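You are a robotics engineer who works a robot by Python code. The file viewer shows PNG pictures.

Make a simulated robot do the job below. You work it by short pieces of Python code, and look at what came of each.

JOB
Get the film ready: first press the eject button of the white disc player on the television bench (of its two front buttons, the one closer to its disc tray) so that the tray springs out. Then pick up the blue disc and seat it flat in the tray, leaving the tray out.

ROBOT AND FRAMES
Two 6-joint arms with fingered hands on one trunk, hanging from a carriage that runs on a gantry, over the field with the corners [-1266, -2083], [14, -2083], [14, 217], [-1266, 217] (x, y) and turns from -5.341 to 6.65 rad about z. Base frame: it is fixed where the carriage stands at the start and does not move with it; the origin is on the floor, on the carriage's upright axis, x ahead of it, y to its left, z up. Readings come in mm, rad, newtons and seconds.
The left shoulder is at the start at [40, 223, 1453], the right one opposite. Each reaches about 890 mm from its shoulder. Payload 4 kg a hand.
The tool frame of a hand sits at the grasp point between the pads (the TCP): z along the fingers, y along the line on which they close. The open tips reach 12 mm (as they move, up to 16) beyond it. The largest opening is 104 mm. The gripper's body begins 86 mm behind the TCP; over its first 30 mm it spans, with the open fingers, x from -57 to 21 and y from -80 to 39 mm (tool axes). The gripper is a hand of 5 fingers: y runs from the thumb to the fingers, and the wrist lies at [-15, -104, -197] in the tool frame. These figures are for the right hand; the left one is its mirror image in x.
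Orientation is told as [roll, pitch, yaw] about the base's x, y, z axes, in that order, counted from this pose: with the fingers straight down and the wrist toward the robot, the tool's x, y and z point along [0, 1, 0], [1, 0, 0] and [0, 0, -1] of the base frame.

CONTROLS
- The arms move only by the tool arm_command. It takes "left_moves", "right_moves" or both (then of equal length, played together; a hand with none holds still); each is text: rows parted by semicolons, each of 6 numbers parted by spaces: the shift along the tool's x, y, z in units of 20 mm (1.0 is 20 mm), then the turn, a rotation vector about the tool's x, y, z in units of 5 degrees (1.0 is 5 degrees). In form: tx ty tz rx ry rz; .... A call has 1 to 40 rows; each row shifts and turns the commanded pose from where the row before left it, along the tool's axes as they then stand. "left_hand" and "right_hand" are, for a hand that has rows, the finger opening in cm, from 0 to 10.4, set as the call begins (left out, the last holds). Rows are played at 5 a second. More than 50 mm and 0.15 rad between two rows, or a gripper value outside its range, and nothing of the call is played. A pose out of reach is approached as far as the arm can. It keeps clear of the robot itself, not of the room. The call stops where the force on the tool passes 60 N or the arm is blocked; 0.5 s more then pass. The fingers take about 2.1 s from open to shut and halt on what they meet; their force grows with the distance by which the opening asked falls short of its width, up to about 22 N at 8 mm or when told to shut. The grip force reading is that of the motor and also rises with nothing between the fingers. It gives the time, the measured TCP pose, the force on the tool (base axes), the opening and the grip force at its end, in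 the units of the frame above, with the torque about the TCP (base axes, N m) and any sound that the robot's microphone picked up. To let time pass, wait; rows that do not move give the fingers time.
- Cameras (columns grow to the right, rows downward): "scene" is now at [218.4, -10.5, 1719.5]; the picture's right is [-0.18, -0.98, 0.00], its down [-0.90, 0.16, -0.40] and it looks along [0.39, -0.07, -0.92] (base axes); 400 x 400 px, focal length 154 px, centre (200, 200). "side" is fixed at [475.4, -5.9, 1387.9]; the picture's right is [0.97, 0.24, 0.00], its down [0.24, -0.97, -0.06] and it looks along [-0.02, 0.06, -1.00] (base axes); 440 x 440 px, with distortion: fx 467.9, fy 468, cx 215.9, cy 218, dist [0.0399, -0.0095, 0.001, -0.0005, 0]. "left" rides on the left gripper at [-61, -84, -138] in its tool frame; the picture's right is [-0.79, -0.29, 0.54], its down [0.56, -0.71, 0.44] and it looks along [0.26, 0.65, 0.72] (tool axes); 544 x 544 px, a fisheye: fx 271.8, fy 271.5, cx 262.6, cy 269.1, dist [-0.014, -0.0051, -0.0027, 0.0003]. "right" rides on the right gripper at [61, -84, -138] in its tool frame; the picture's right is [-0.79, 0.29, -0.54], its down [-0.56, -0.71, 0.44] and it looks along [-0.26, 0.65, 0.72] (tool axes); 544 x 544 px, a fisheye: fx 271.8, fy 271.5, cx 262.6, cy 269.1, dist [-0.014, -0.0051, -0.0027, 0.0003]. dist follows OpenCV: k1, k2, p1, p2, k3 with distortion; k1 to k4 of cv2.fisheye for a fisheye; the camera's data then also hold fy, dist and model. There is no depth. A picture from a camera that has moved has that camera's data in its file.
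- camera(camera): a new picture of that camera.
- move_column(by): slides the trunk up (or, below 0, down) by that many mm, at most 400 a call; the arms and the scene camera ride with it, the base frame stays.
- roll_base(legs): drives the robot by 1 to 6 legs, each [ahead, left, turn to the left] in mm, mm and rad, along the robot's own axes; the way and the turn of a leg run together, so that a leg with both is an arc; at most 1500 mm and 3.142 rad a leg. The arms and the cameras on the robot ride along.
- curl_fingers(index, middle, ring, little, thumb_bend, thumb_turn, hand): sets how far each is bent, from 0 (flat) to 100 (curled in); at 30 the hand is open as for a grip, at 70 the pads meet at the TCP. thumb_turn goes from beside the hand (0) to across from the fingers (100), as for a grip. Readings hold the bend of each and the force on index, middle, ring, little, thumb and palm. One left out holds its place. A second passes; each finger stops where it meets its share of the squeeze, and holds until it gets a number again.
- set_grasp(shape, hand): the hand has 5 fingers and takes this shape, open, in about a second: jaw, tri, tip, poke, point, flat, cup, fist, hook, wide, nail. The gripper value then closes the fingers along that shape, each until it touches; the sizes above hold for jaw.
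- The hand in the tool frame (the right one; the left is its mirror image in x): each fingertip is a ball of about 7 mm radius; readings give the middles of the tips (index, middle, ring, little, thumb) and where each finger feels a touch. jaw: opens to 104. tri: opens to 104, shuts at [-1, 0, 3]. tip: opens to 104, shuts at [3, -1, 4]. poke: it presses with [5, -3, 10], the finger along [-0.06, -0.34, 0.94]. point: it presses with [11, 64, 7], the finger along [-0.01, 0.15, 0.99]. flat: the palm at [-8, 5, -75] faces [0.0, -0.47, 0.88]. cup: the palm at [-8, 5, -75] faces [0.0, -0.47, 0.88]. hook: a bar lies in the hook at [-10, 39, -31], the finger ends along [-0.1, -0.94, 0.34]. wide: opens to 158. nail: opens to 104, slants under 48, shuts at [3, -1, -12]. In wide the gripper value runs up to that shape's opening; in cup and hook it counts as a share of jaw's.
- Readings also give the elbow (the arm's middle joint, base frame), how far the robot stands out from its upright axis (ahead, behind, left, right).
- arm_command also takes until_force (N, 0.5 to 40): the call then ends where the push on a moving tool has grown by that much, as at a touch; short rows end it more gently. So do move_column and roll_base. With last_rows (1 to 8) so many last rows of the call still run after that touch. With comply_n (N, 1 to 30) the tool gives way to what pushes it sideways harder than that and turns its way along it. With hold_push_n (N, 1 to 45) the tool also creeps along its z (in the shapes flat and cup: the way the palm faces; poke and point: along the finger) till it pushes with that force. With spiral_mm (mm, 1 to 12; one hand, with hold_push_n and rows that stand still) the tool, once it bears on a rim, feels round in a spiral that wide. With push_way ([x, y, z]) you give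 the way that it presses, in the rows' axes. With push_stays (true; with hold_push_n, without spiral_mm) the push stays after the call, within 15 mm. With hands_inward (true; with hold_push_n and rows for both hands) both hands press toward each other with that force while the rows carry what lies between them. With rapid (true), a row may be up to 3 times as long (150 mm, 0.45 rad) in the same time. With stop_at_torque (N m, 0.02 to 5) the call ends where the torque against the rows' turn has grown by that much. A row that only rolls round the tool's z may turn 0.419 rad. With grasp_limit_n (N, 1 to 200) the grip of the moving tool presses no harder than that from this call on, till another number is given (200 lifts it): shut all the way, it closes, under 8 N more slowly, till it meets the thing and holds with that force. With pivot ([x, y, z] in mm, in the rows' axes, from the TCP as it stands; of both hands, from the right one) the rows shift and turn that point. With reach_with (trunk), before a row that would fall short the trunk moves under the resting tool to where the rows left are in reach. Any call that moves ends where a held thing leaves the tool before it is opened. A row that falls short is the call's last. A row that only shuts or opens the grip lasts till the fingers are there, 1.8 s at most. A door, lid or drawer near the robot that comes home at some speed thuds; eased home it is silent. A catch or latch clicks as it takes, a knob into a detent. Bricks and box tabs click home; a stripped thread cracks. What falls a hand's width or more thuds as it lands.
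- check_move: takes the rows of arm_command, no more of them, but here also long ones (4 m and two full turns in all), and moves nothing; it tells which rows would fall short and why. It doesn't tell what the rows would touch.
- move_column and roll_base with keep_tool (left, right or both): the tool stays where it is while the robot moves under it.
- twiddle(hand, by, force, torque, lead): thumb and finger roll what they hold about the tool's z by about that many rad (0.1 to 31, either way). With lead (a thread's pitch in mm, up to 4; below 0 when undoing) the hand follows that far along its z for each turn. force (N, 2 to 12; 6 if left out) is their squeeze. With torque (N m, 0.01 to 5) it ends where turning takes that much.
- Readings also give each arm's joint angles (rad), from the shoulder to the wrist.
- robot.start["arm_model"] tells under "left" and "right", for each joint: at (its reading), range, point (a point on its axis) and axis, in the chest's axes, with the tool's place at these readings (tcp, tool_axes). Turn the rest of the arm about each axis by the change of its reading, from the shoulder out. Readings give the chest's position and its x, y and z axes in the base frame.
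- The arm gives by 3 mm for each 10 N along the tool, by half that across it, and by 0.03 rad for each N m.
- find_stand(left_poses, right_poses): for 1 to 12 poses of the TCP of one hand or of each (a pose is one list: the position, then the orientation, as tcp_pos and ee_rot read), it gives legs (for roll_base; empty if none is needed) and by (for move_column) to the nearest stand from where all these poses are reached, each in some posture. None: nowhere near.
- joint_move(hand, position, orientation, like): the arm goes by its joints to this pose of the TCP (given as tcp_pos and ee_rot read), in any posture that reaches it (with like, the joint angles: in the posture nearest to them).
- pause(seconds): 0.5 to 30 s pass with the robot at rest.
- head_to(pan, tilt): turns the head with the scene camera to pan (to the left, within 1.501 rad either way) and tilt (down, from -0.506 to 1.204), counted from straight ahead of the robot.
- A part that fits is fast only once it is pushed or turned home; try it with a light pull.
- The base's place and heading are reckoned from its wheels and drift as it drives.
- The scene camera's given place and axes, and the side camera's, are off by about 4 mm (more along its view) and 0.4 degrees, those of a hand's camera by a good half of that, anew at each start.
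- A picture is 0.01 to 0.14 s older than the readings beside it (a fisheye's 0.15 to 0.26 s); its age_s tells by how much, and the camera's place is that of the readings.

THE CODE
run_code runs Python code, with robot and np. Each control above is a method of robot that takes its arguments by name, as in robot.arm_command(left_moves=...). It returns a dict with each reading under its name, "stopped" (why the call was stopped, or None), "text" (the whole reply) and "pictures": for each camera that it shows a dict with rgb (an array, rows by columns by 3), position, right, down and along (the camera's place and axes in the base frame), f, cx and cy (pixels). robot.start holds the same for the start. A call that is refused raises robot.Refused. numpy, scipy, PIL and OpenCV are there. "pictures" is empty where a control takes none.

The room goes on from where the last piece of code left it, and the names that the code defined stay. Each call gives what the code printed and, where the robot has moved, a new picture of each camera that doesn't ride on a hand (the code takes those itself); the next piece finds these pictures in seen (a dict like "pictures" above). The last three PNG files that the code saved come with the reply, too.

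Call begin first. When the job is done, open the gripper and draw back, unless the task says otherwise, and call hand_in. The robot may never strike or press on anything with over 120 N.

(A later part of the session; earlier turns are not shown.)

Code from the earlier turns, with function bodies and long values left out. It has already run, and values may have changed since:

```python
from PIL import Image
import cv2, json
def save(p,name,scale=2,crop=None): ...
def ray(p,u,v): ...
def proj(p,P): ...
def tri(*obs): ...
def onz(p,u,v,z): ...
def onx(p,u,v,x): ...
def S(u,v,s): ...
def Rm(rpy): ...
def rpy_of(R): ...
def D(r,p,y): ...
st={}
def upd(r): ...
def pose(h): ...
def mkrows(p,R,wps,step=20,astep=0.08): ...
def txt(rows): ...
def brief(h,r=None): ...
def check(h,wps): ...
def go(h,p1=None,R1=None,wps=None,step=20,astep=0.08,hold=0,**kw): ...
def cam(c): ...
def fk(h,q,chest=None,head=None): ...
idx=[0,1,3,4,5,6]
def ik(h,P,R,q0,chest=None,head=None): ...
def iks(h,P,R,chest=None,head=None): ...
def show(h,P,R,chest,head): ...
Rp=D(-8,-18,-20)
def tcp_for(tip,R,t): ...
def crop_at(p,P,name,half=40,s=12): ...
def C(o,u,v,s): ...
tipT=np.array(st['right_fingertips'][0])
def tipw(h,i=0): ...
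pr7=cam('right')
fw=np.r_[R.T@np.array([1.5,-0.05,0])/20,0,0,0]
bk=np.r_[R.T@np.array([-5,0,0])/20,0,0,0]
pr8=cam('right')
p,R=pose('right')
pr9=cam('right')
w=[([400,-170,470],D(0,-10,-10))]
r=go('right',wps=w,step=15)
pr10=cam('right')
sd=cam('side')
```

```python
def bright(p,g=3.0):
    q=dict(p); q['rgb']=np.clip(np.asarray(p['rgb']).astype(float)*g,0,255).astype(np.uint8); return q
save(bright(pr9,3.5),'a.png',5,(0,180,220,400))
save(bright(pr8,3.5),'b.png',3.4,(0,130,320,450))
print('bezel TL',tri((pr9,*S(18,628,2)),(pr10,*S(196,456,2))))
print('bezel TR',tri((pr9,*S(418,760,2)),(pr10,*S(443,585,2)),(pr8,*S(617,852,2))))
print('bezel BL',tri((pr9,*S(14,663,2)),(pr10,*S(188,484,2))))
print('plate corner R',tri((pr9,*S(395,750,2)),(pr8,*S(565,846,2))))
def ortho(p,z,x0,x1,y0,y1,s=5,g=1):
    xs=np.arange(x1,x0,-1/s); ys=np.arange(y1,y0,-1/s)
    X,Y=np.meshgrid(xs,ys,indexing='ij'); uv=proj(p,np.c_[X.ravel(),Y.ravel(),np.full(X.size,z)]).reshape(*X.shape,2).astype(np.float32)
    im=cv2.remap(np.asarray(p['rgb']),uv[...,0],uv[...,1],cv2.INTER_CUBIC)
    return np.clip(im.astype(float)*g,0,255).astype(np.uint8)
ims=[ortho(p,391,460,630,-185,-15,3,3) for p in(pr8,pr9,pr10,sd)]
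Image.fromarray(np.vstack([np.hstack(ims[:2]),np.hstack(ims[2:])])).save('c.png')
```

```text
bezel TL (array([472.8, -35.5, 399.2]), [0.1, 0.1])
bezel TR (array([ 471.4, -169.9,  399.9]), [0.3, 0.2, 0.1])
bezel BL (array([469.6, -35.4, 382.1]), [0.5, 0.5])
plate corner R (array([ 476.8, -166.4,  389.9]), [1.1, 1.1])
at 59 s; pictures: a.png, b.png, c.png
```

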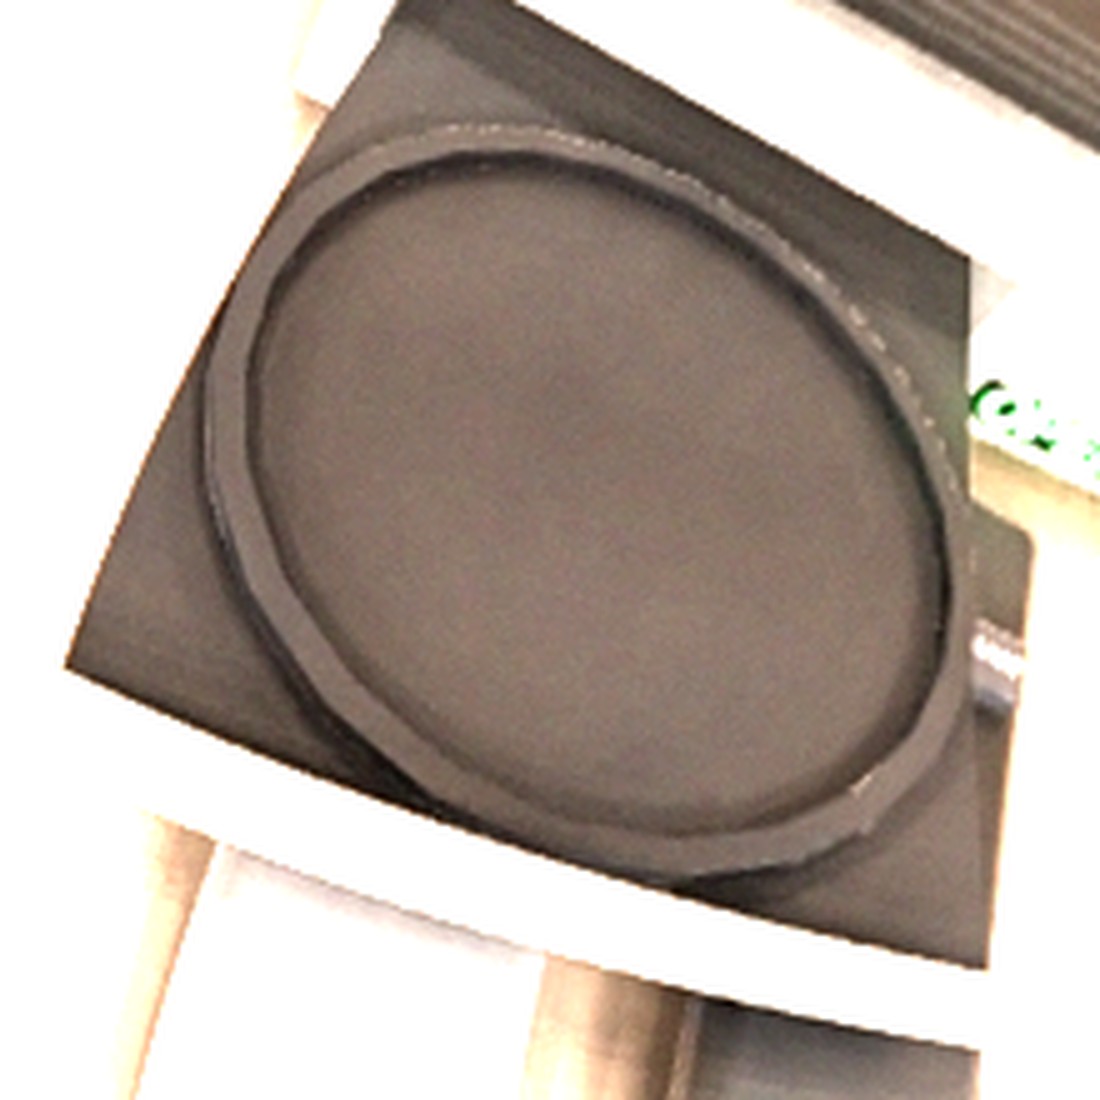

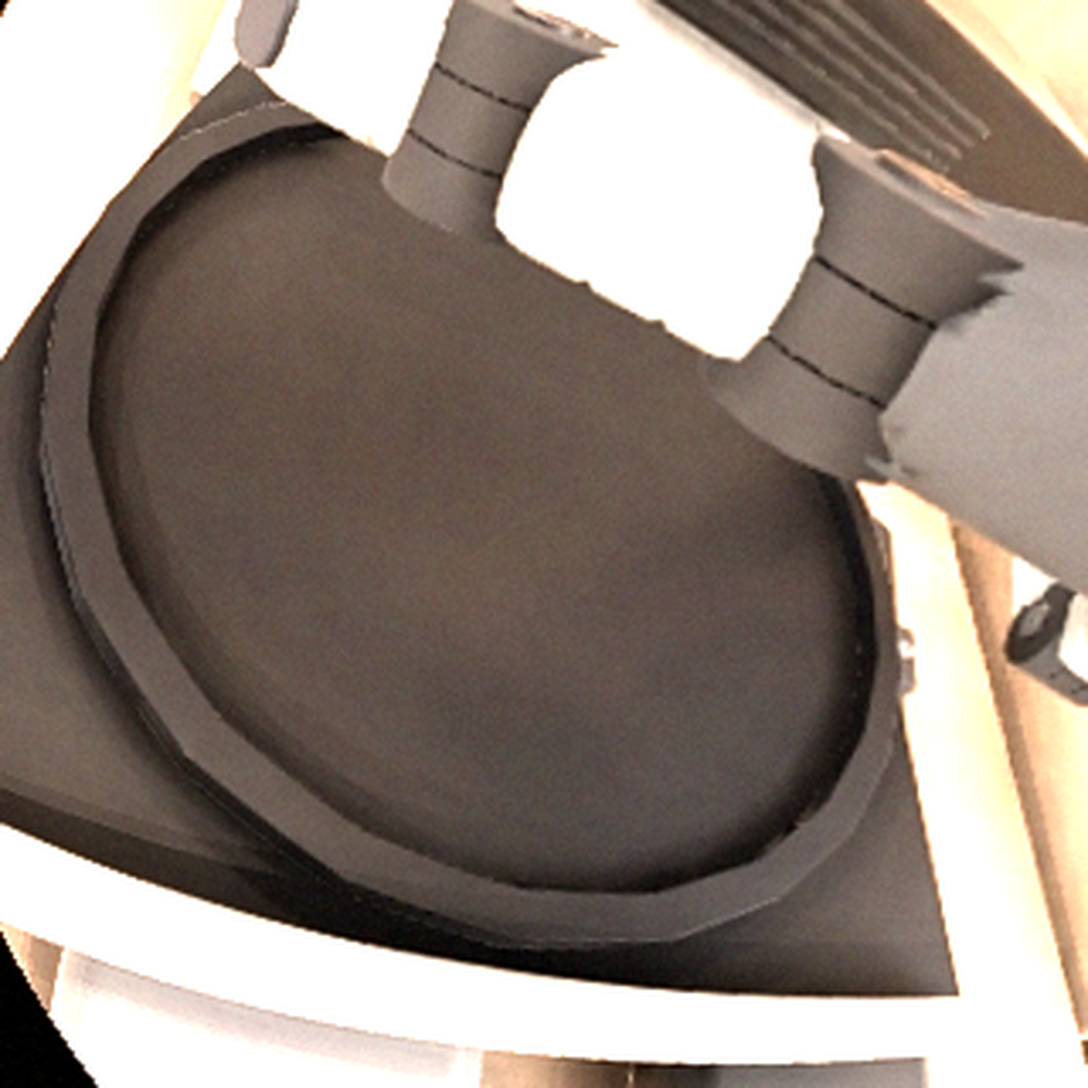

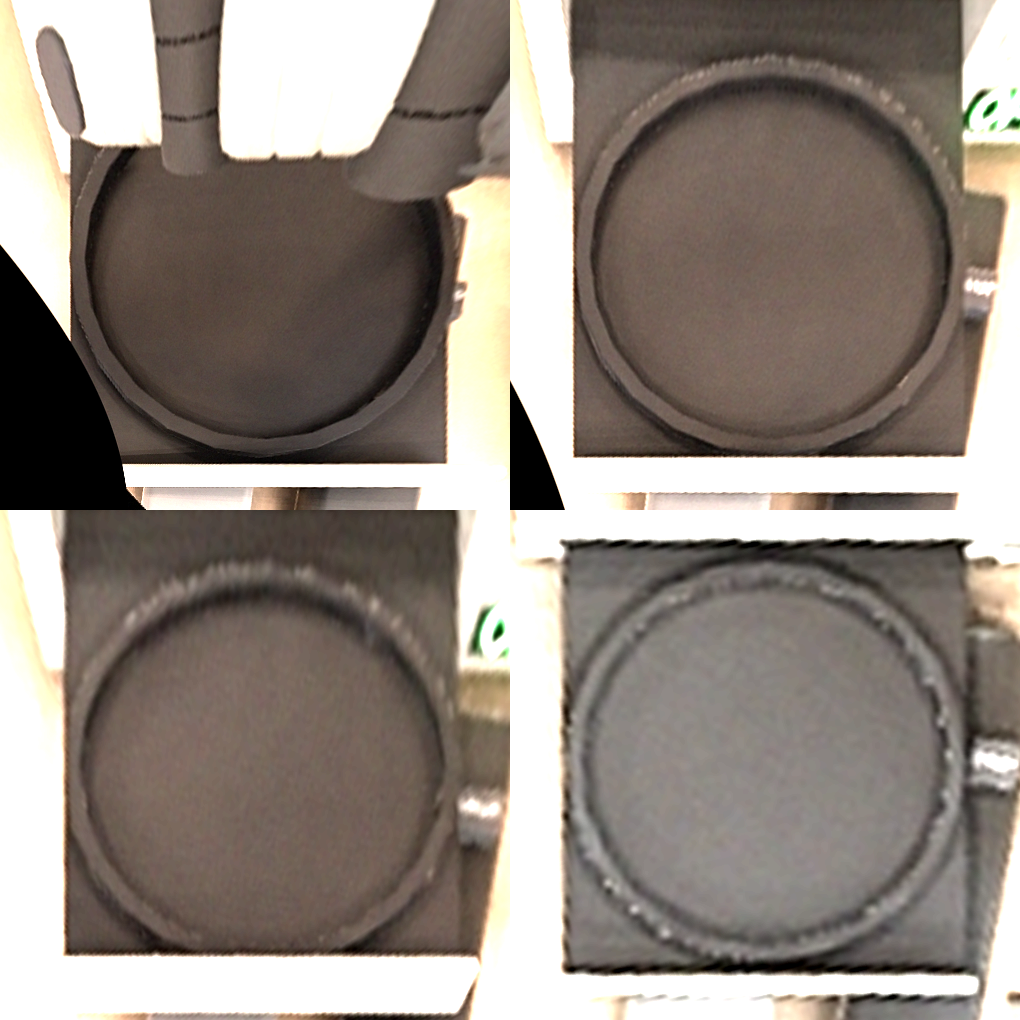

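```python
w=[([330,-175,520],D(0,-5,0))]
print(check('right',w)); r=go('right',wps=w,step=20)
views=[]
for w in ([([400,330,470],D(0,0,0))],[([330,310,440],D(0,-25,0))],[([437,267,440],D(0,0,0))]):
    t=check('left',w); print(t)
    if not t.startswith('every'): continue
    r=go('left',wps=w,step=15); robot.pause(seconds=0.5); views.append(cam('left')); print(r['left_joint angles'])
for i,v in enumerate(views): save(v,'v%d.png'%i)
```

```text
every row is in reach
right fingertips at the last pose, as now bent (base frame): [[394.0, -164.0, 523.0], [319.0, -185.0, 575.0], [315.0, -201.0, 580.0], [314.0, -217.0, 584.0], [263.0, -174.0, 515.0]]
right t 60.6 pos [330.4, -175.6, 520.2] rpy [ 0.2 -5.2 -0.2] F [-0.2, 0.2, 0.2] gap 116.3 grip 0.0 ff [0.0, 0.1, 0.0, 0.1, 0.0, 0.0] stopped None
left hand would fall short: row 2, 3 (row 2: the arm would meet the robot's body; short by 15.0 mm and 0.0 rad; the last pose is in reach with the trunk moved by 150.0 mm; with reach_with the robot looks for a place from which the rows are in reach)
left fingertips at the last pose, as now bent (base frame): [[485.0, 317.0, 488.0], [486.0, 341.0, 487.0], [486.0, 365.0, 491.0], [478.0, 391.0, 512.0], [315.0, 331.0, 485.0]]
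left hand would fall short: row 2, 3, 4, 5 (row 2: the arm would meet the robot's body; short by 15.0 mm and 0.035 rad; the last pose is in reach with the trunk moved by 50.0 mm; with reach_with the robot looks for a place from which the rows are in reach)
left fingertips at the last pose, as now bent (base frame): [[400.0, 297.0, 493.0], [401.0, 321.0, 492.0], [400.0, 345.0, 495.0], [384.0, 370.0, 511.0], [247.0, 311.0, 418.0]]
left hand would fall short: row 2, 3, 4 (row 2: the arm would meet the robot's body; short by 38.0 mm and 0.0 rad; the last pose is in reach with the trunk moved by 250.0 mm; with reach_with the robot looks for a place from which the rows are in reach)
left fingertips at the last pose, as now bent (base frame): [[522.0, 254.0, 458.0], [523.0, 278.0, 457.0], [523.0, 302.0, 460.0], [515.0, 328.0, 481.0], [352.0, 268.0, 455.0]]
at 61 s; pictures: scene, side
```

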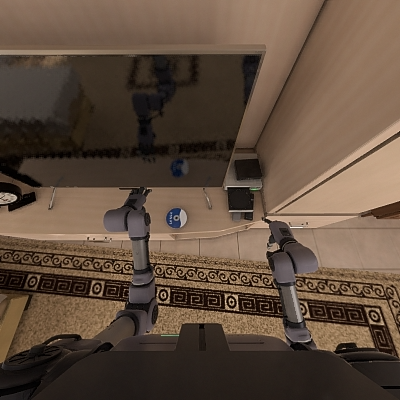

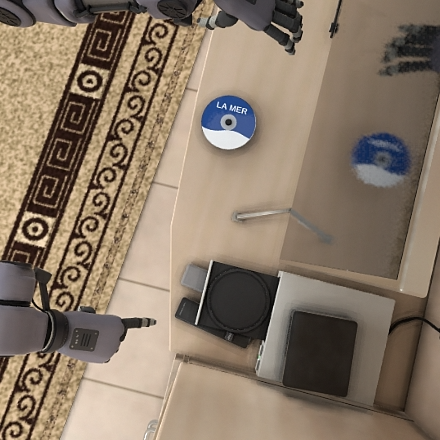

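```python
res=[]
for head in(0,-0.15,-0.3,-0.45):
  for y in(-50,-120,-190,-260):
    for z in(972,):
        ch=[0,y,z]; out=[]
        for P,R,q0 in(([437,267,381],D(0,0,-30),[-.2,.6,0,1.5,1,-.8,-.6]),([437,267,470],D(0,0,-30),[-.2,.6,0,1.5,1,-.8,-.6]),([545,-102,396],D(0,0,-70),[.3,0,0,1.2,.5,-1.1,-1]),([520,-102,470],D(0,0,-70),[.3,0,0,1.2,.5,-1.1,-1])):
            q,e=ik('left',np.array(P,float),R,q0,ch,head); out.append(str(q[idx].round(2).tolist()) if e<1 else 'none')
        print(head,y,z,*out)
```

```text
0 -50 972 [-0.07, 0.28, 1.61, 0.64, -0.99, -0.63] [-0.11, 0.37, 1.9, 0.64, -1.17, -0.43] [0.55, -0.39, 0.77, 0.26, -1.04, -1.16] none
0 -120 972 [-0.05, 0.45, 1.51, 0.86, -0.94, -0.7] [-0.12, 0.6, 1.81, 0.86, -1.05, -0.45] [0.49, -0.28, 0.95, 0.35, -1.17, -1.22] [0.36, -0.36, 1.36, 0.25, -1.45, -1.13]
0 -190 972 [0.0, 0.59, 1.35, 1.08, -0.91, -0.85] [-0.11, 0.77, 1.66, 1.09, -0.96, -0.57] [0.46, -0.16, 1.04, 0.47, -1.26, -1.26] [0.34, -0.2, 1.44, 0.4, -1.53, -1.14]
0 -260 972 [0.12, 0.68, 1.09, 1.28, -0.94, -1.08] [-0.04, 0.87, 1.45, 1.32, -0.95, -0.78] [0.45, -0.02, 1.07, 0.6, -1.31, -1.31] [0.34, -0.03, 1.47, 0.57, -1.56, -1.15]
-0.15 -50 972 [-0.26, 0.46, 1.7, 0.7, -0.82, -0.43] [-0.35, 0.64, 1.98, 0.69, -0.92, -0.17] [0.43, -0.28, 1.03, 0.31, -1.12, -1.08] [0.32, -0.37, 1.41, 0.19, -1.39, -1.02]
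-0.15 -120 972 [-0.28, 0.64, 1.6, 0.95, -0.73, -0.53] [-0.44, 0.9, 1.89, 0.93, -0.7, -0.18] [0.37, -0.16, 1.17, 0.43, -1.22, -1.12] [0.27, -0.21, 1.53, 0.35, -1.47, -1.02]
-0.15 -190 972 [-0.26, 0.78, 1.45, 1.26, -0.68, -0.74] [-0.5, 1.1, 1.75, 1.27, -0.53, -0.37] [0.33, -0.02, 1.25, 0.57, -1.28, -1.15] [0.24, -0.03, 1.61, 0.52, -1.51, -1.01]
-0.15 -260 972 [-0.16, 0.87, 1.19, 1.55, -0.74, -1.05] [-0.47, 1.2, 1.53, 1.71, -0.54, -0.78] [0.31, 0.13, 1.27, 0.72, -1.31, -1.19] [0.2, 0.16, 1.64, 0.72, -1.5, -1.0]
-0.3 -50 972 [-0.48, 0.62, 1.75, 0.7, -0.6, -0.19] [-0.69, 0.93, 2.01, 0.55, -0.56, 0.28] [0.32, -0.16, 1.24, 0.38, -1.16, -0.99] [0.23, -0.22, 1.58, 0.29, -1.41, -0.9]
-0.3 -120 972 [-0.55, 0.81, 1.65, 0.99, -0.45, -0.32] [-0.92, 1.22, 1.84, 0.38, -0.16, 0.66] [0.25, -0.01, 1.36, 0.52, -1.22, -1.01] [0.17, -0.04, 1.69, 0.46, -1.45, -0.88]
-0.3 -190 972 [-0.56, 0.97, 1.5, 1.49, -0.39, -0.69] none [0.19, 0.14, 1.42, 0.68, -1.24, -1.02] [0.1, 0.17, 1.76, 0.66, -1.43, -0.85]
-0.3 -260 972 [-0.47, 1.04, 1.21, 2.0, -0.52, -1.2] none [0.14, 0.31, 1.43, 0.86, -1.23, -1.06] [0.03, 0.39, 1.77, 0.88, -1.35, -0.84]
-0.45 -50 972 [-0.72, 0.74, 1.75, 0.52, -0.35, 0.18] none [0.2, -0.01, 1.41, 0.46, -1.16, -0.86] [0.13, -0.05, 1.73, 0.39, -1.38, -0.76]
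-0.45 -120 972 [-0.82, 0.91, 1.65, 0.8, -0.15, 0.06] none [0.11, 0.15, 1.51, 0.63, -1.17, -0.87] [0.03, 0.16, 1.83, 0.59, -1.36, -0.71]
-0.45 -190 972 [-0.82, 1.16, 1.41, 2.55, -0.2, -1.45] none [0.03, 0.33, 1.56, 0.81, -1.14, -0.88] [-0.07, 0.4, 1.88, 0.8, -1.26, -0.67]
-0.45 -260 972 [-0.72, 1.13, 1.08, 2.69, -0.48, -1.67] none [-0.05, 0.51, 1.56, 1.01, -1.07, -0.93] [-0.2, 0.67, 1.88, 1.03, -1.09, -0.67]
at 61 s; pictures: none, as the robot has not moved
```

```python
r=upd(robot.roll_base(legs=[[0,0,-0.2],[58,-300,0]])); print(r['robot x, y, heading'],r['chest position'],r['stopped']); brief('left'); brief('right')
views=[]
for w in ([([400,200,500],D(0,0,-15))],[([330,290,450],D(0,-20,-15))],[([437,267,450],D(0,0,-30))]):
    t=check('left',w); print(t)
```

```text
[-6.2, -174.3, -0.194] [-4.7, -174.1, 973.1] None
left t 63.5 pos [474.1, -9.9, 544.5] rpy [  0.    0.  -11.2] F [0.3, 0.3, 0.2] gap 157.3 grip 0.1 ff [0.1, 0.0, 0.0, 0.0, 0.0, 0.1] stopped None
right t 63.5 pos [262.9, -539.0, 518.4] rpy [  0.3  -5.2 -11.6] F [-0.1, 0.6, -0.4] gap 116.3 grip 0.0 ff [0.0, 0.1, 0.1, 0.0, 0.0, 0.0] stopped None
every row is in reach
left fingertips at the last pose, as now bent (base frame): [[479.0, 162.0, 516.0], [487.0, 185.0, 515.0], [493.0, 208.0, 519.0], [492.0, 235.0, 540.0], [319.0, 220.0, 513.0]]
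left hand would fall short: row 6, 7, 8, 9 (row 6: the arm can't take that pose from this posture; short by 5.0 mm and 0.0 rad; another posture of the arm reaches the last pose; with reach_with the robot looks for a place from which the rows are in reach)
left fingertips at the last pose, as now bent (base frame): [[399.0, 255.0, 495.0], [406.0, 278.0, 494.0], [412.0, 301.0, 497.0], [404.0, 330.0, 514.0], [249.0, 310.0, 434.0]]
every row is in reach
left fingertips at the last pose, as now bent (base frame): [[505.0, 210.0, 467.0], [517.0, 230.0, 466.0], [530.0, 251.0, 469.0], [536.0, 277.0, 490.0], [365.0, 307.0, 464.0]]
at 64 s; pictures: scene, side
```

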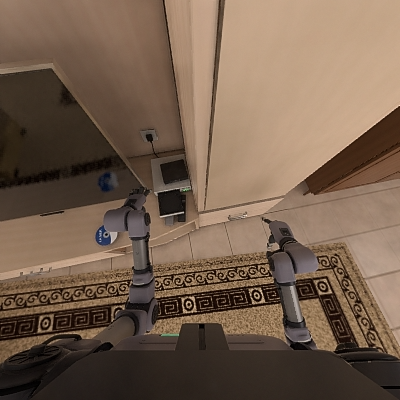

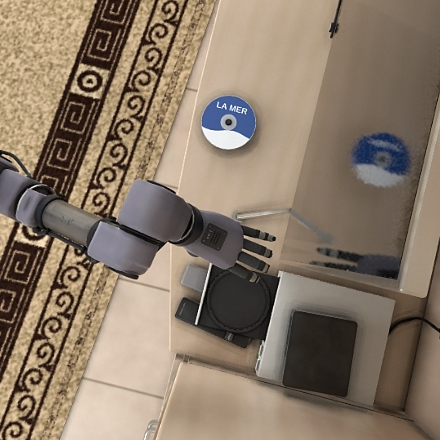

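```python
Rpl=D(0,0,-70)
w=[([500,-70,500],D(0,0,-50)),([520,-100,480],Rpl)]
print(check('left',w+[([545,-102,440],Rpl),([545,-102,394],Rpl)]))
r=go('left',wps=w,step=15,left_hand=12.0); print(r['left_joint angles'],r['left_bend'],r['left_fingertips'],r['left_finger_gap'])
robot.pause(seconds=0.5); la=cam('left'); save(la,'l.png'); print(fk('left',r['left_joint angles'])[2].round(0))
```

```text
every row is in reach
left fingertips at the last pose, as now bent (base frame): [[561.0, -189.0, 410.0], [584.0, -182.0, 409.0], [607.0, -174.0, 412.0], [628.0, -157.0, 433.0], [516.0, -24.0, 407.0]]
left t 66.9 pos [520.3, -103.8, 481.2] rpy [  0.    0.1 -70.1] F [-0.2, 0.9, 0.6] gap 119.5 grip 0.0 ff [0.0, 0.0, 0.1, 0.0, 0.1, 0.0] stopped None
[0.227, -0.017, 0.0, 1.651, 0.522, -1.513, -0.956] [26.0, 26.0, 25.0, 21.0, 1.0, 97.0] [[-12.3, 67.1, -0.4], [9.9, 67.1, -0.2], [32.1, 66.9, -4.4], [56.2, 62.6, -23.5], [-0.2, -66.8, -2.9]] 119.5
[[ 63. -34. 972.]
 [ 77.  35. 972.]
 [100.  29. 871.]
 [181.   8. 643.]
 [282. -13. 644.]
 [499.  -1. 677.]
 [510. -32. 633.]]
at 67 s; pictures: scene, side, l.png
```

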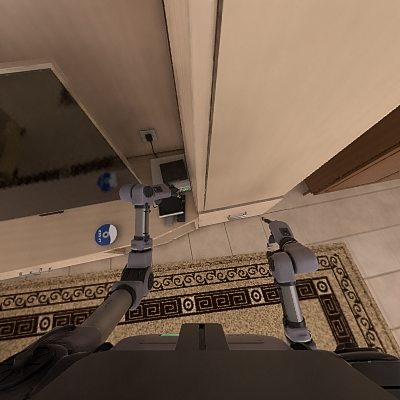

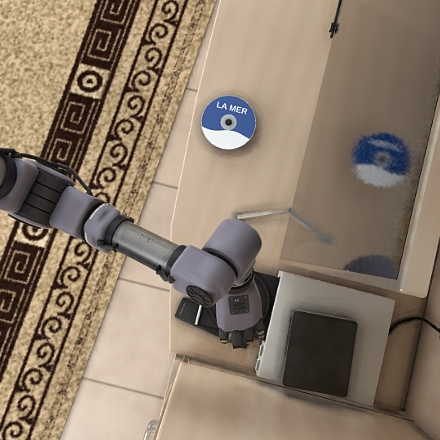

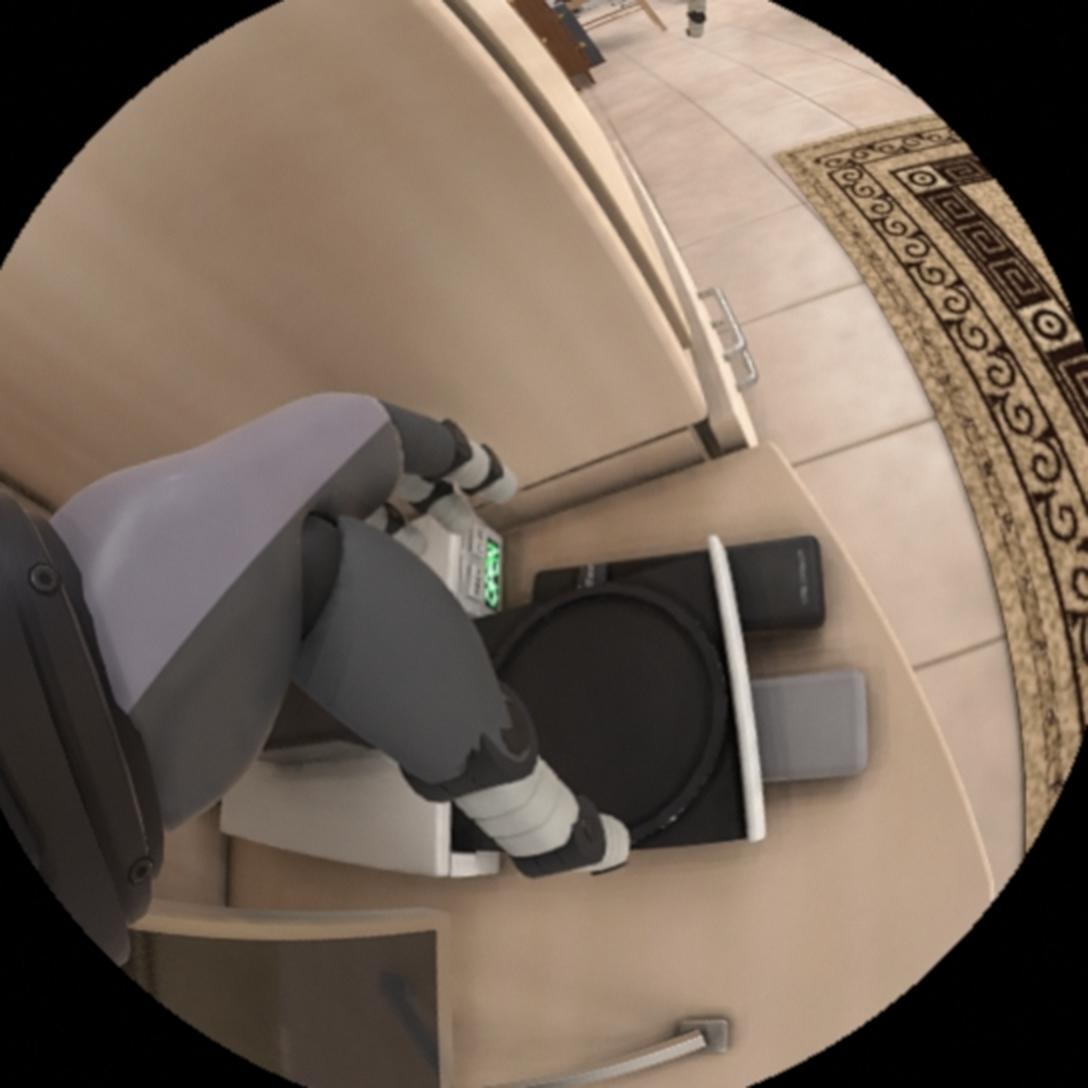

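```python
LV=[]
def snap(h='left'):
    upd(robot.pause(seconds=0.5)); p=cam(h); p=dict(p); p['tcp'],p['R']=pose(h); p['tips']=np.array(st[h+'_fingertips']); return p
r=go('left',[543,-102,445],Rpl,step=12); LV.append(snap())
r=go('left',[543,-102,412],Rpl,step=6,until_force=3); LV.append(snap())
print([tipw('left',i).tolist() for i in range(5)])
save(LV[-1],'l.png')
ims=[ortho(p,389,460,630,-185,-15,3,2.5) for p in(la,LV[0],LV[1],pr9)]
Image.fromarray(np.vstack([np.hstack(ims[:2]),np.hstack(ims[2:])])).save('c.png')
```

```text
left t 68.7 pos [544.4, -101.9, 443.9] rpy [ -0.1   0.  -70. ] F [-1.0, -1.2, 0.4] gap 119.5 grip 0.0 ff [0.0, 0.1, 0.0, 0.0, 0.1, 0.0] stopped None
left t 70.8 pos [543.4, -101.6, 410.6] rpy [  0.   0. -70.] F [0.2, 0.7, -0.2] gap 119.5 grip 0.0 ff [0.0, 0.0, 0.0, 0.0, 0.1, 0.0] stopped None
[[554.7, -168.8, 411.2], [575.5, -161.2, 411.0], [596.3, -153.4, 415.2], [617.5, -141.1, 434.3], [520.3, -38.8, 413.7]]
at 71 s; pictures: scene, side, l.png, c.png
```

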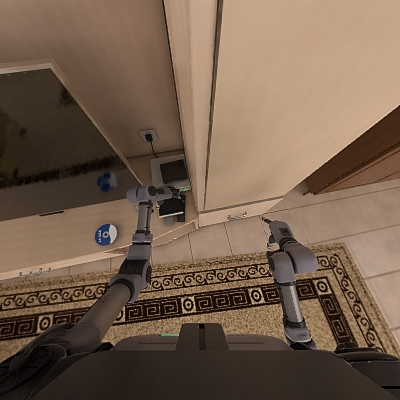

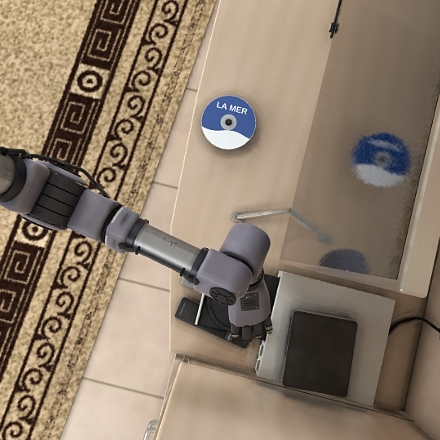

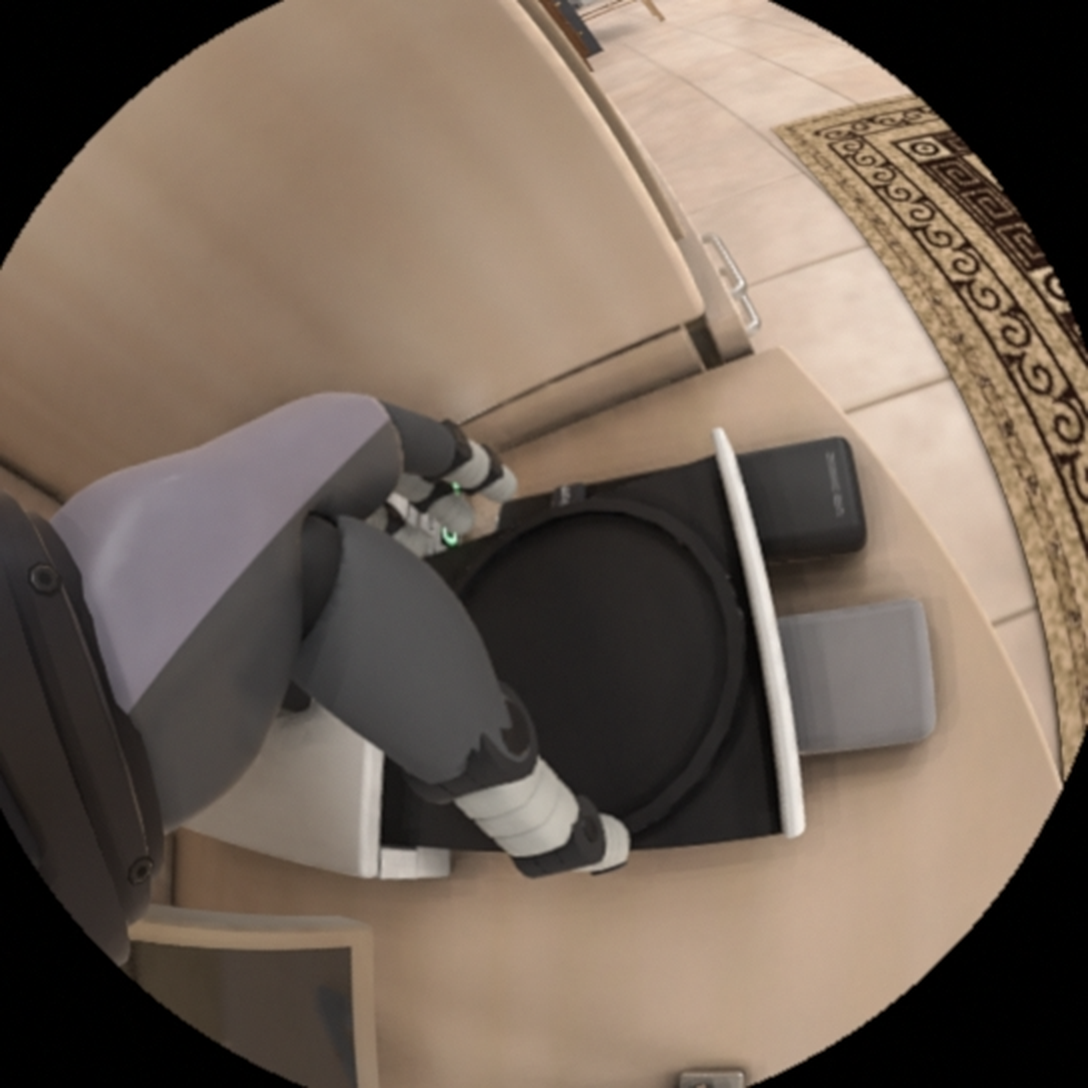

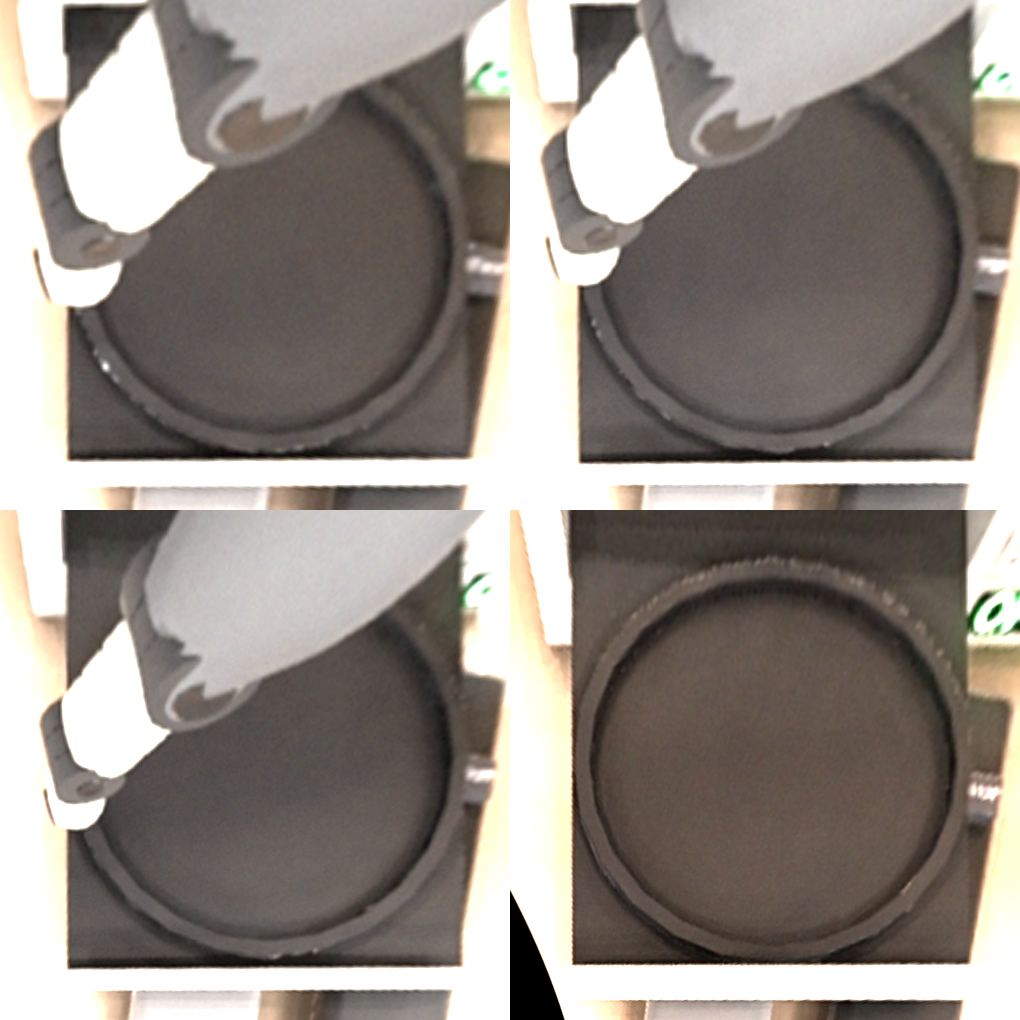

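```python
r=go('left',[544,-103,405],Rpl,step=4,hold=4,left_hand=11.2); print(r['left_fingertips'])
r=go('left',[544,-103,390],Rpl,step=0.8,until_force=2.0); print(r['text'][-400:]); print([tipw('left',i).tolist() for i in range(5)])
LV.append(snap()); brief('left'); save(LV[-1],'l.png')
r=go('left',[544,-103,440],Rpl,step=8)
```

```text
left t 72.6 pos [543.7, -102.4, 405.9] rpy [  0.   0. -70.] F [0.3, -0.4, 0.2] gap 111.2 grip 0.1 ff [0.0, 0.0, 0.1, 0.0, 0.0, 0.0] stopped None
[[-11.8, 61.7, 1.0], [10.0, 62.5, 1.1], [31.7, 63.5, -2.5], [56.5, 58.8, -21.1], [1.1, -64.3, -0.2]]
left t 76.1 pos [543.9, -103.8, 396.0] rpy [  0.1  -0.1 -70. ] F [0.1, -0.8, 1.7] gap 111.3 grip 0.0 ff [0.0, 0.9, 0.1, 0.0, 0.0, 0.0] stopped stopped in row 15 (left hand): the force on the tool changed by as much as was asked; the commanded pose now lies on the row's line, as far along as the tool got
   >> left_touch: [-, [9.1, 67.1, 9.1], -, -, -]
bot x, y, heading: [-7.3, -176.2, -0.202]
stands out: [613.0, 165.0, 329.0, 368.0]
chest position: [-5.6, -175.7, 971.7]
chest axes: [[0.9803, -0.1973, 0.0001], [0.1973, 0.9803, 0.0001], [-0.0001, 0.0, 1.0]]
head pan, tilt: [0.002, 1.201]
stopped in row 15 (left hand): the force on the tool changed by as much as was asked; the commanded pose now lies on the row's line, as far along as the tool got
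[[554.0, -165.8, 395.1], [574.7, -159.1, 395.0], [595.4, -152.6, 398.7], [617.1, -139.7, 417.3], [522.9, -43.0, 396.1]]
left t 76.6 pos [541.9, -102.6, 396.3] rpy [  0.1   0.  -70. ] F [0.2, -0.4, -0.8] gap 111.3 grip 0.2 ff [0.0, 0.5, 0.1, 0.0, 0.0, 0.0] stopped None
   >> left_touch: [-, [8.4, 66.3, 8.3], -, -, -]
left t 78.2 pos [545.4, -103.4, 441.9] rpy [  0.1   0.1 -70. ] F [0.2, -0.4, 0.4] gap 111.2 grip 0.1 ff [0.1, 0.0, 0.1, 0.0, 0.1, 0.1] stopped None
at 78 s; pictures: scene, side, l.png
```

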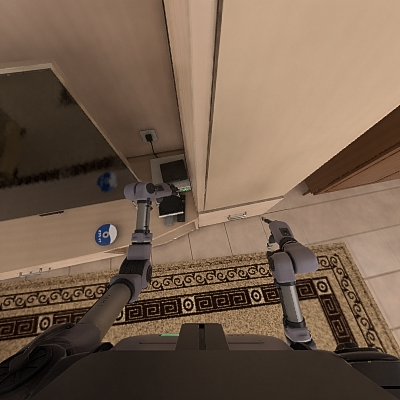

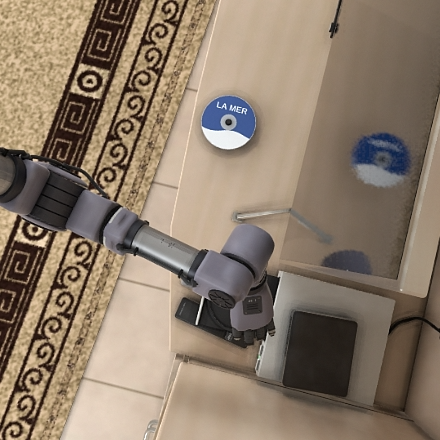

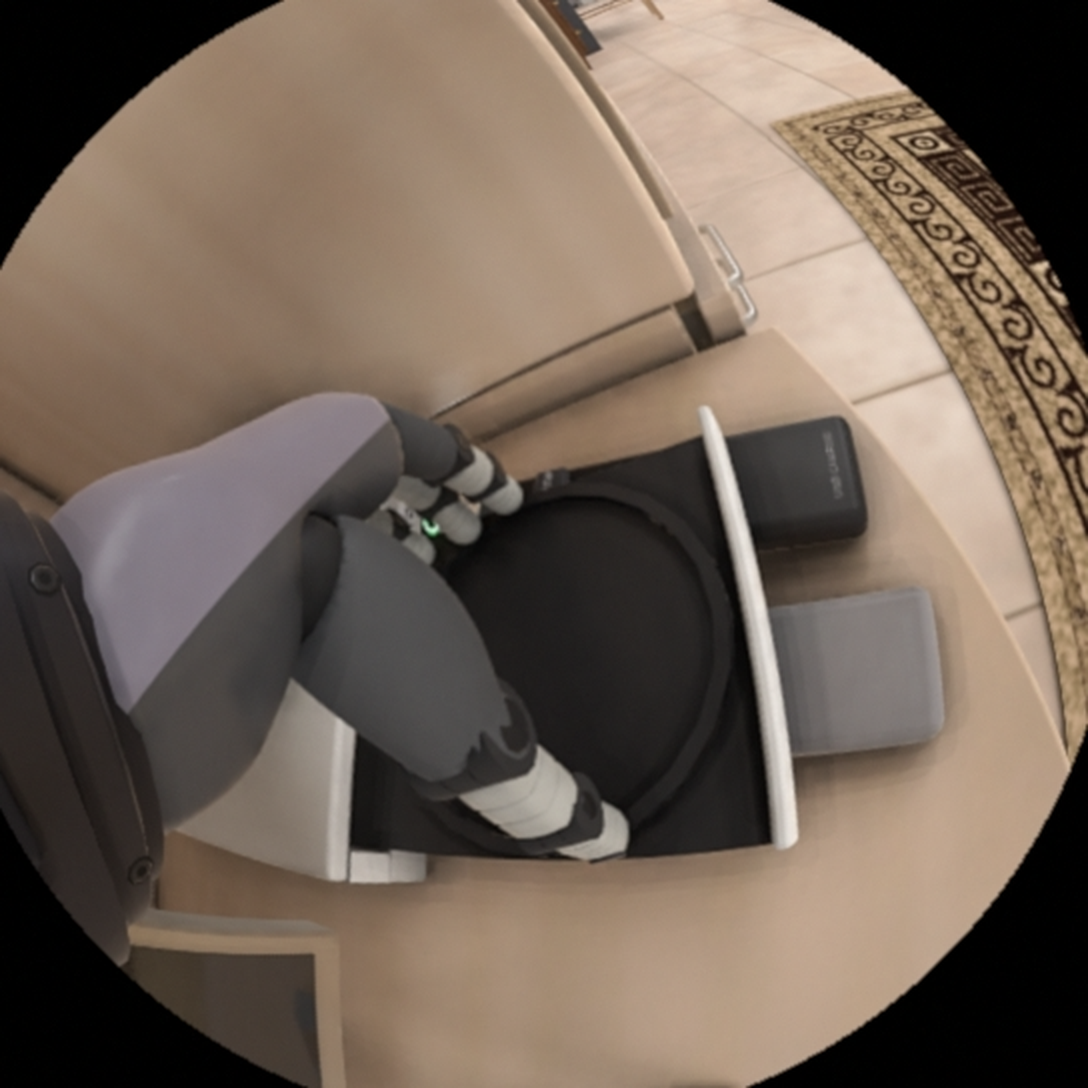

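```python
Rpk=D(0,0,-30)
DV=[]
w=[([520,-100,480],Rpl),([460,60,480],D(0,0,-45)),([400,200,470],Rpk)]
t=check('left',w+[([380,290,430],Rpk),([437,267,440],Rpk),([437,267,380],Rpk)]); print(t)
r=go('left',wps=w,step=20,left_hand=14.2); DV.append(snap()); print(r['left_fingertips'])
r=go('left',[380,290,430],Rpk,step=15); DV.append(snap())
r=go('left',[437,267,425],Rpk,step=15); DV.append(snap()); print(r['left_joint angles'])
for i,v in enumerate(DV): save(v,'v%d.png'%i)
```

```text
every row is in reach
left fingertips at the last pose, as now bent (base frame): [[485.0, 227.0, 377.0], [497.0, 245.0, 376.0], [508.0, 264.0, 380.0], [516.0, 286.0, 399.0], [382.0, 300.0, 378.0]]
left t 82.6 pos [400.2, 200.7, 468.3] rpy [ -0.2  -0.1 -29.9] F [-0.4, 0.7, 0.7] gap 142.4 grip 0.1 ff [0.0, 0.0, 0.0, 0.1, 0.1, 0.0] stopped None
[[-12.3, 76.8, -9.8], [10.3, 77.9, -9.0], [32.7, 77.8, -11.7], [58.6, 72.4, -32.7], [0.1, -79.1, -11.5]]
left t 84.8 pos [381.0, 291.0, 430.9] rpy [  0.3  -0.1 -30.1] F [0.1, 0.1, 0.0] gap 142.4 grip 0.1 ff [0.0, 0.0, 0.1, 0.0, 0.1, 0.0] stopped None
left t 86.7 pos [437.7, 268.2, 424.2] rpy [ -0.3  -0.1 -30. ] F [0.0, 0.0, 0.4] gap 142.4 grip 0.0 ff [0.1, 0.0, 0.0, 0.1, 0.0, 0.1] stopped None
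[-0.454, 0.953, 0.0, 1.639, 1.243, -0.552, -0.482]
at 87 s; pictures: scene, side, v0.png, v1.png, v2.png
```

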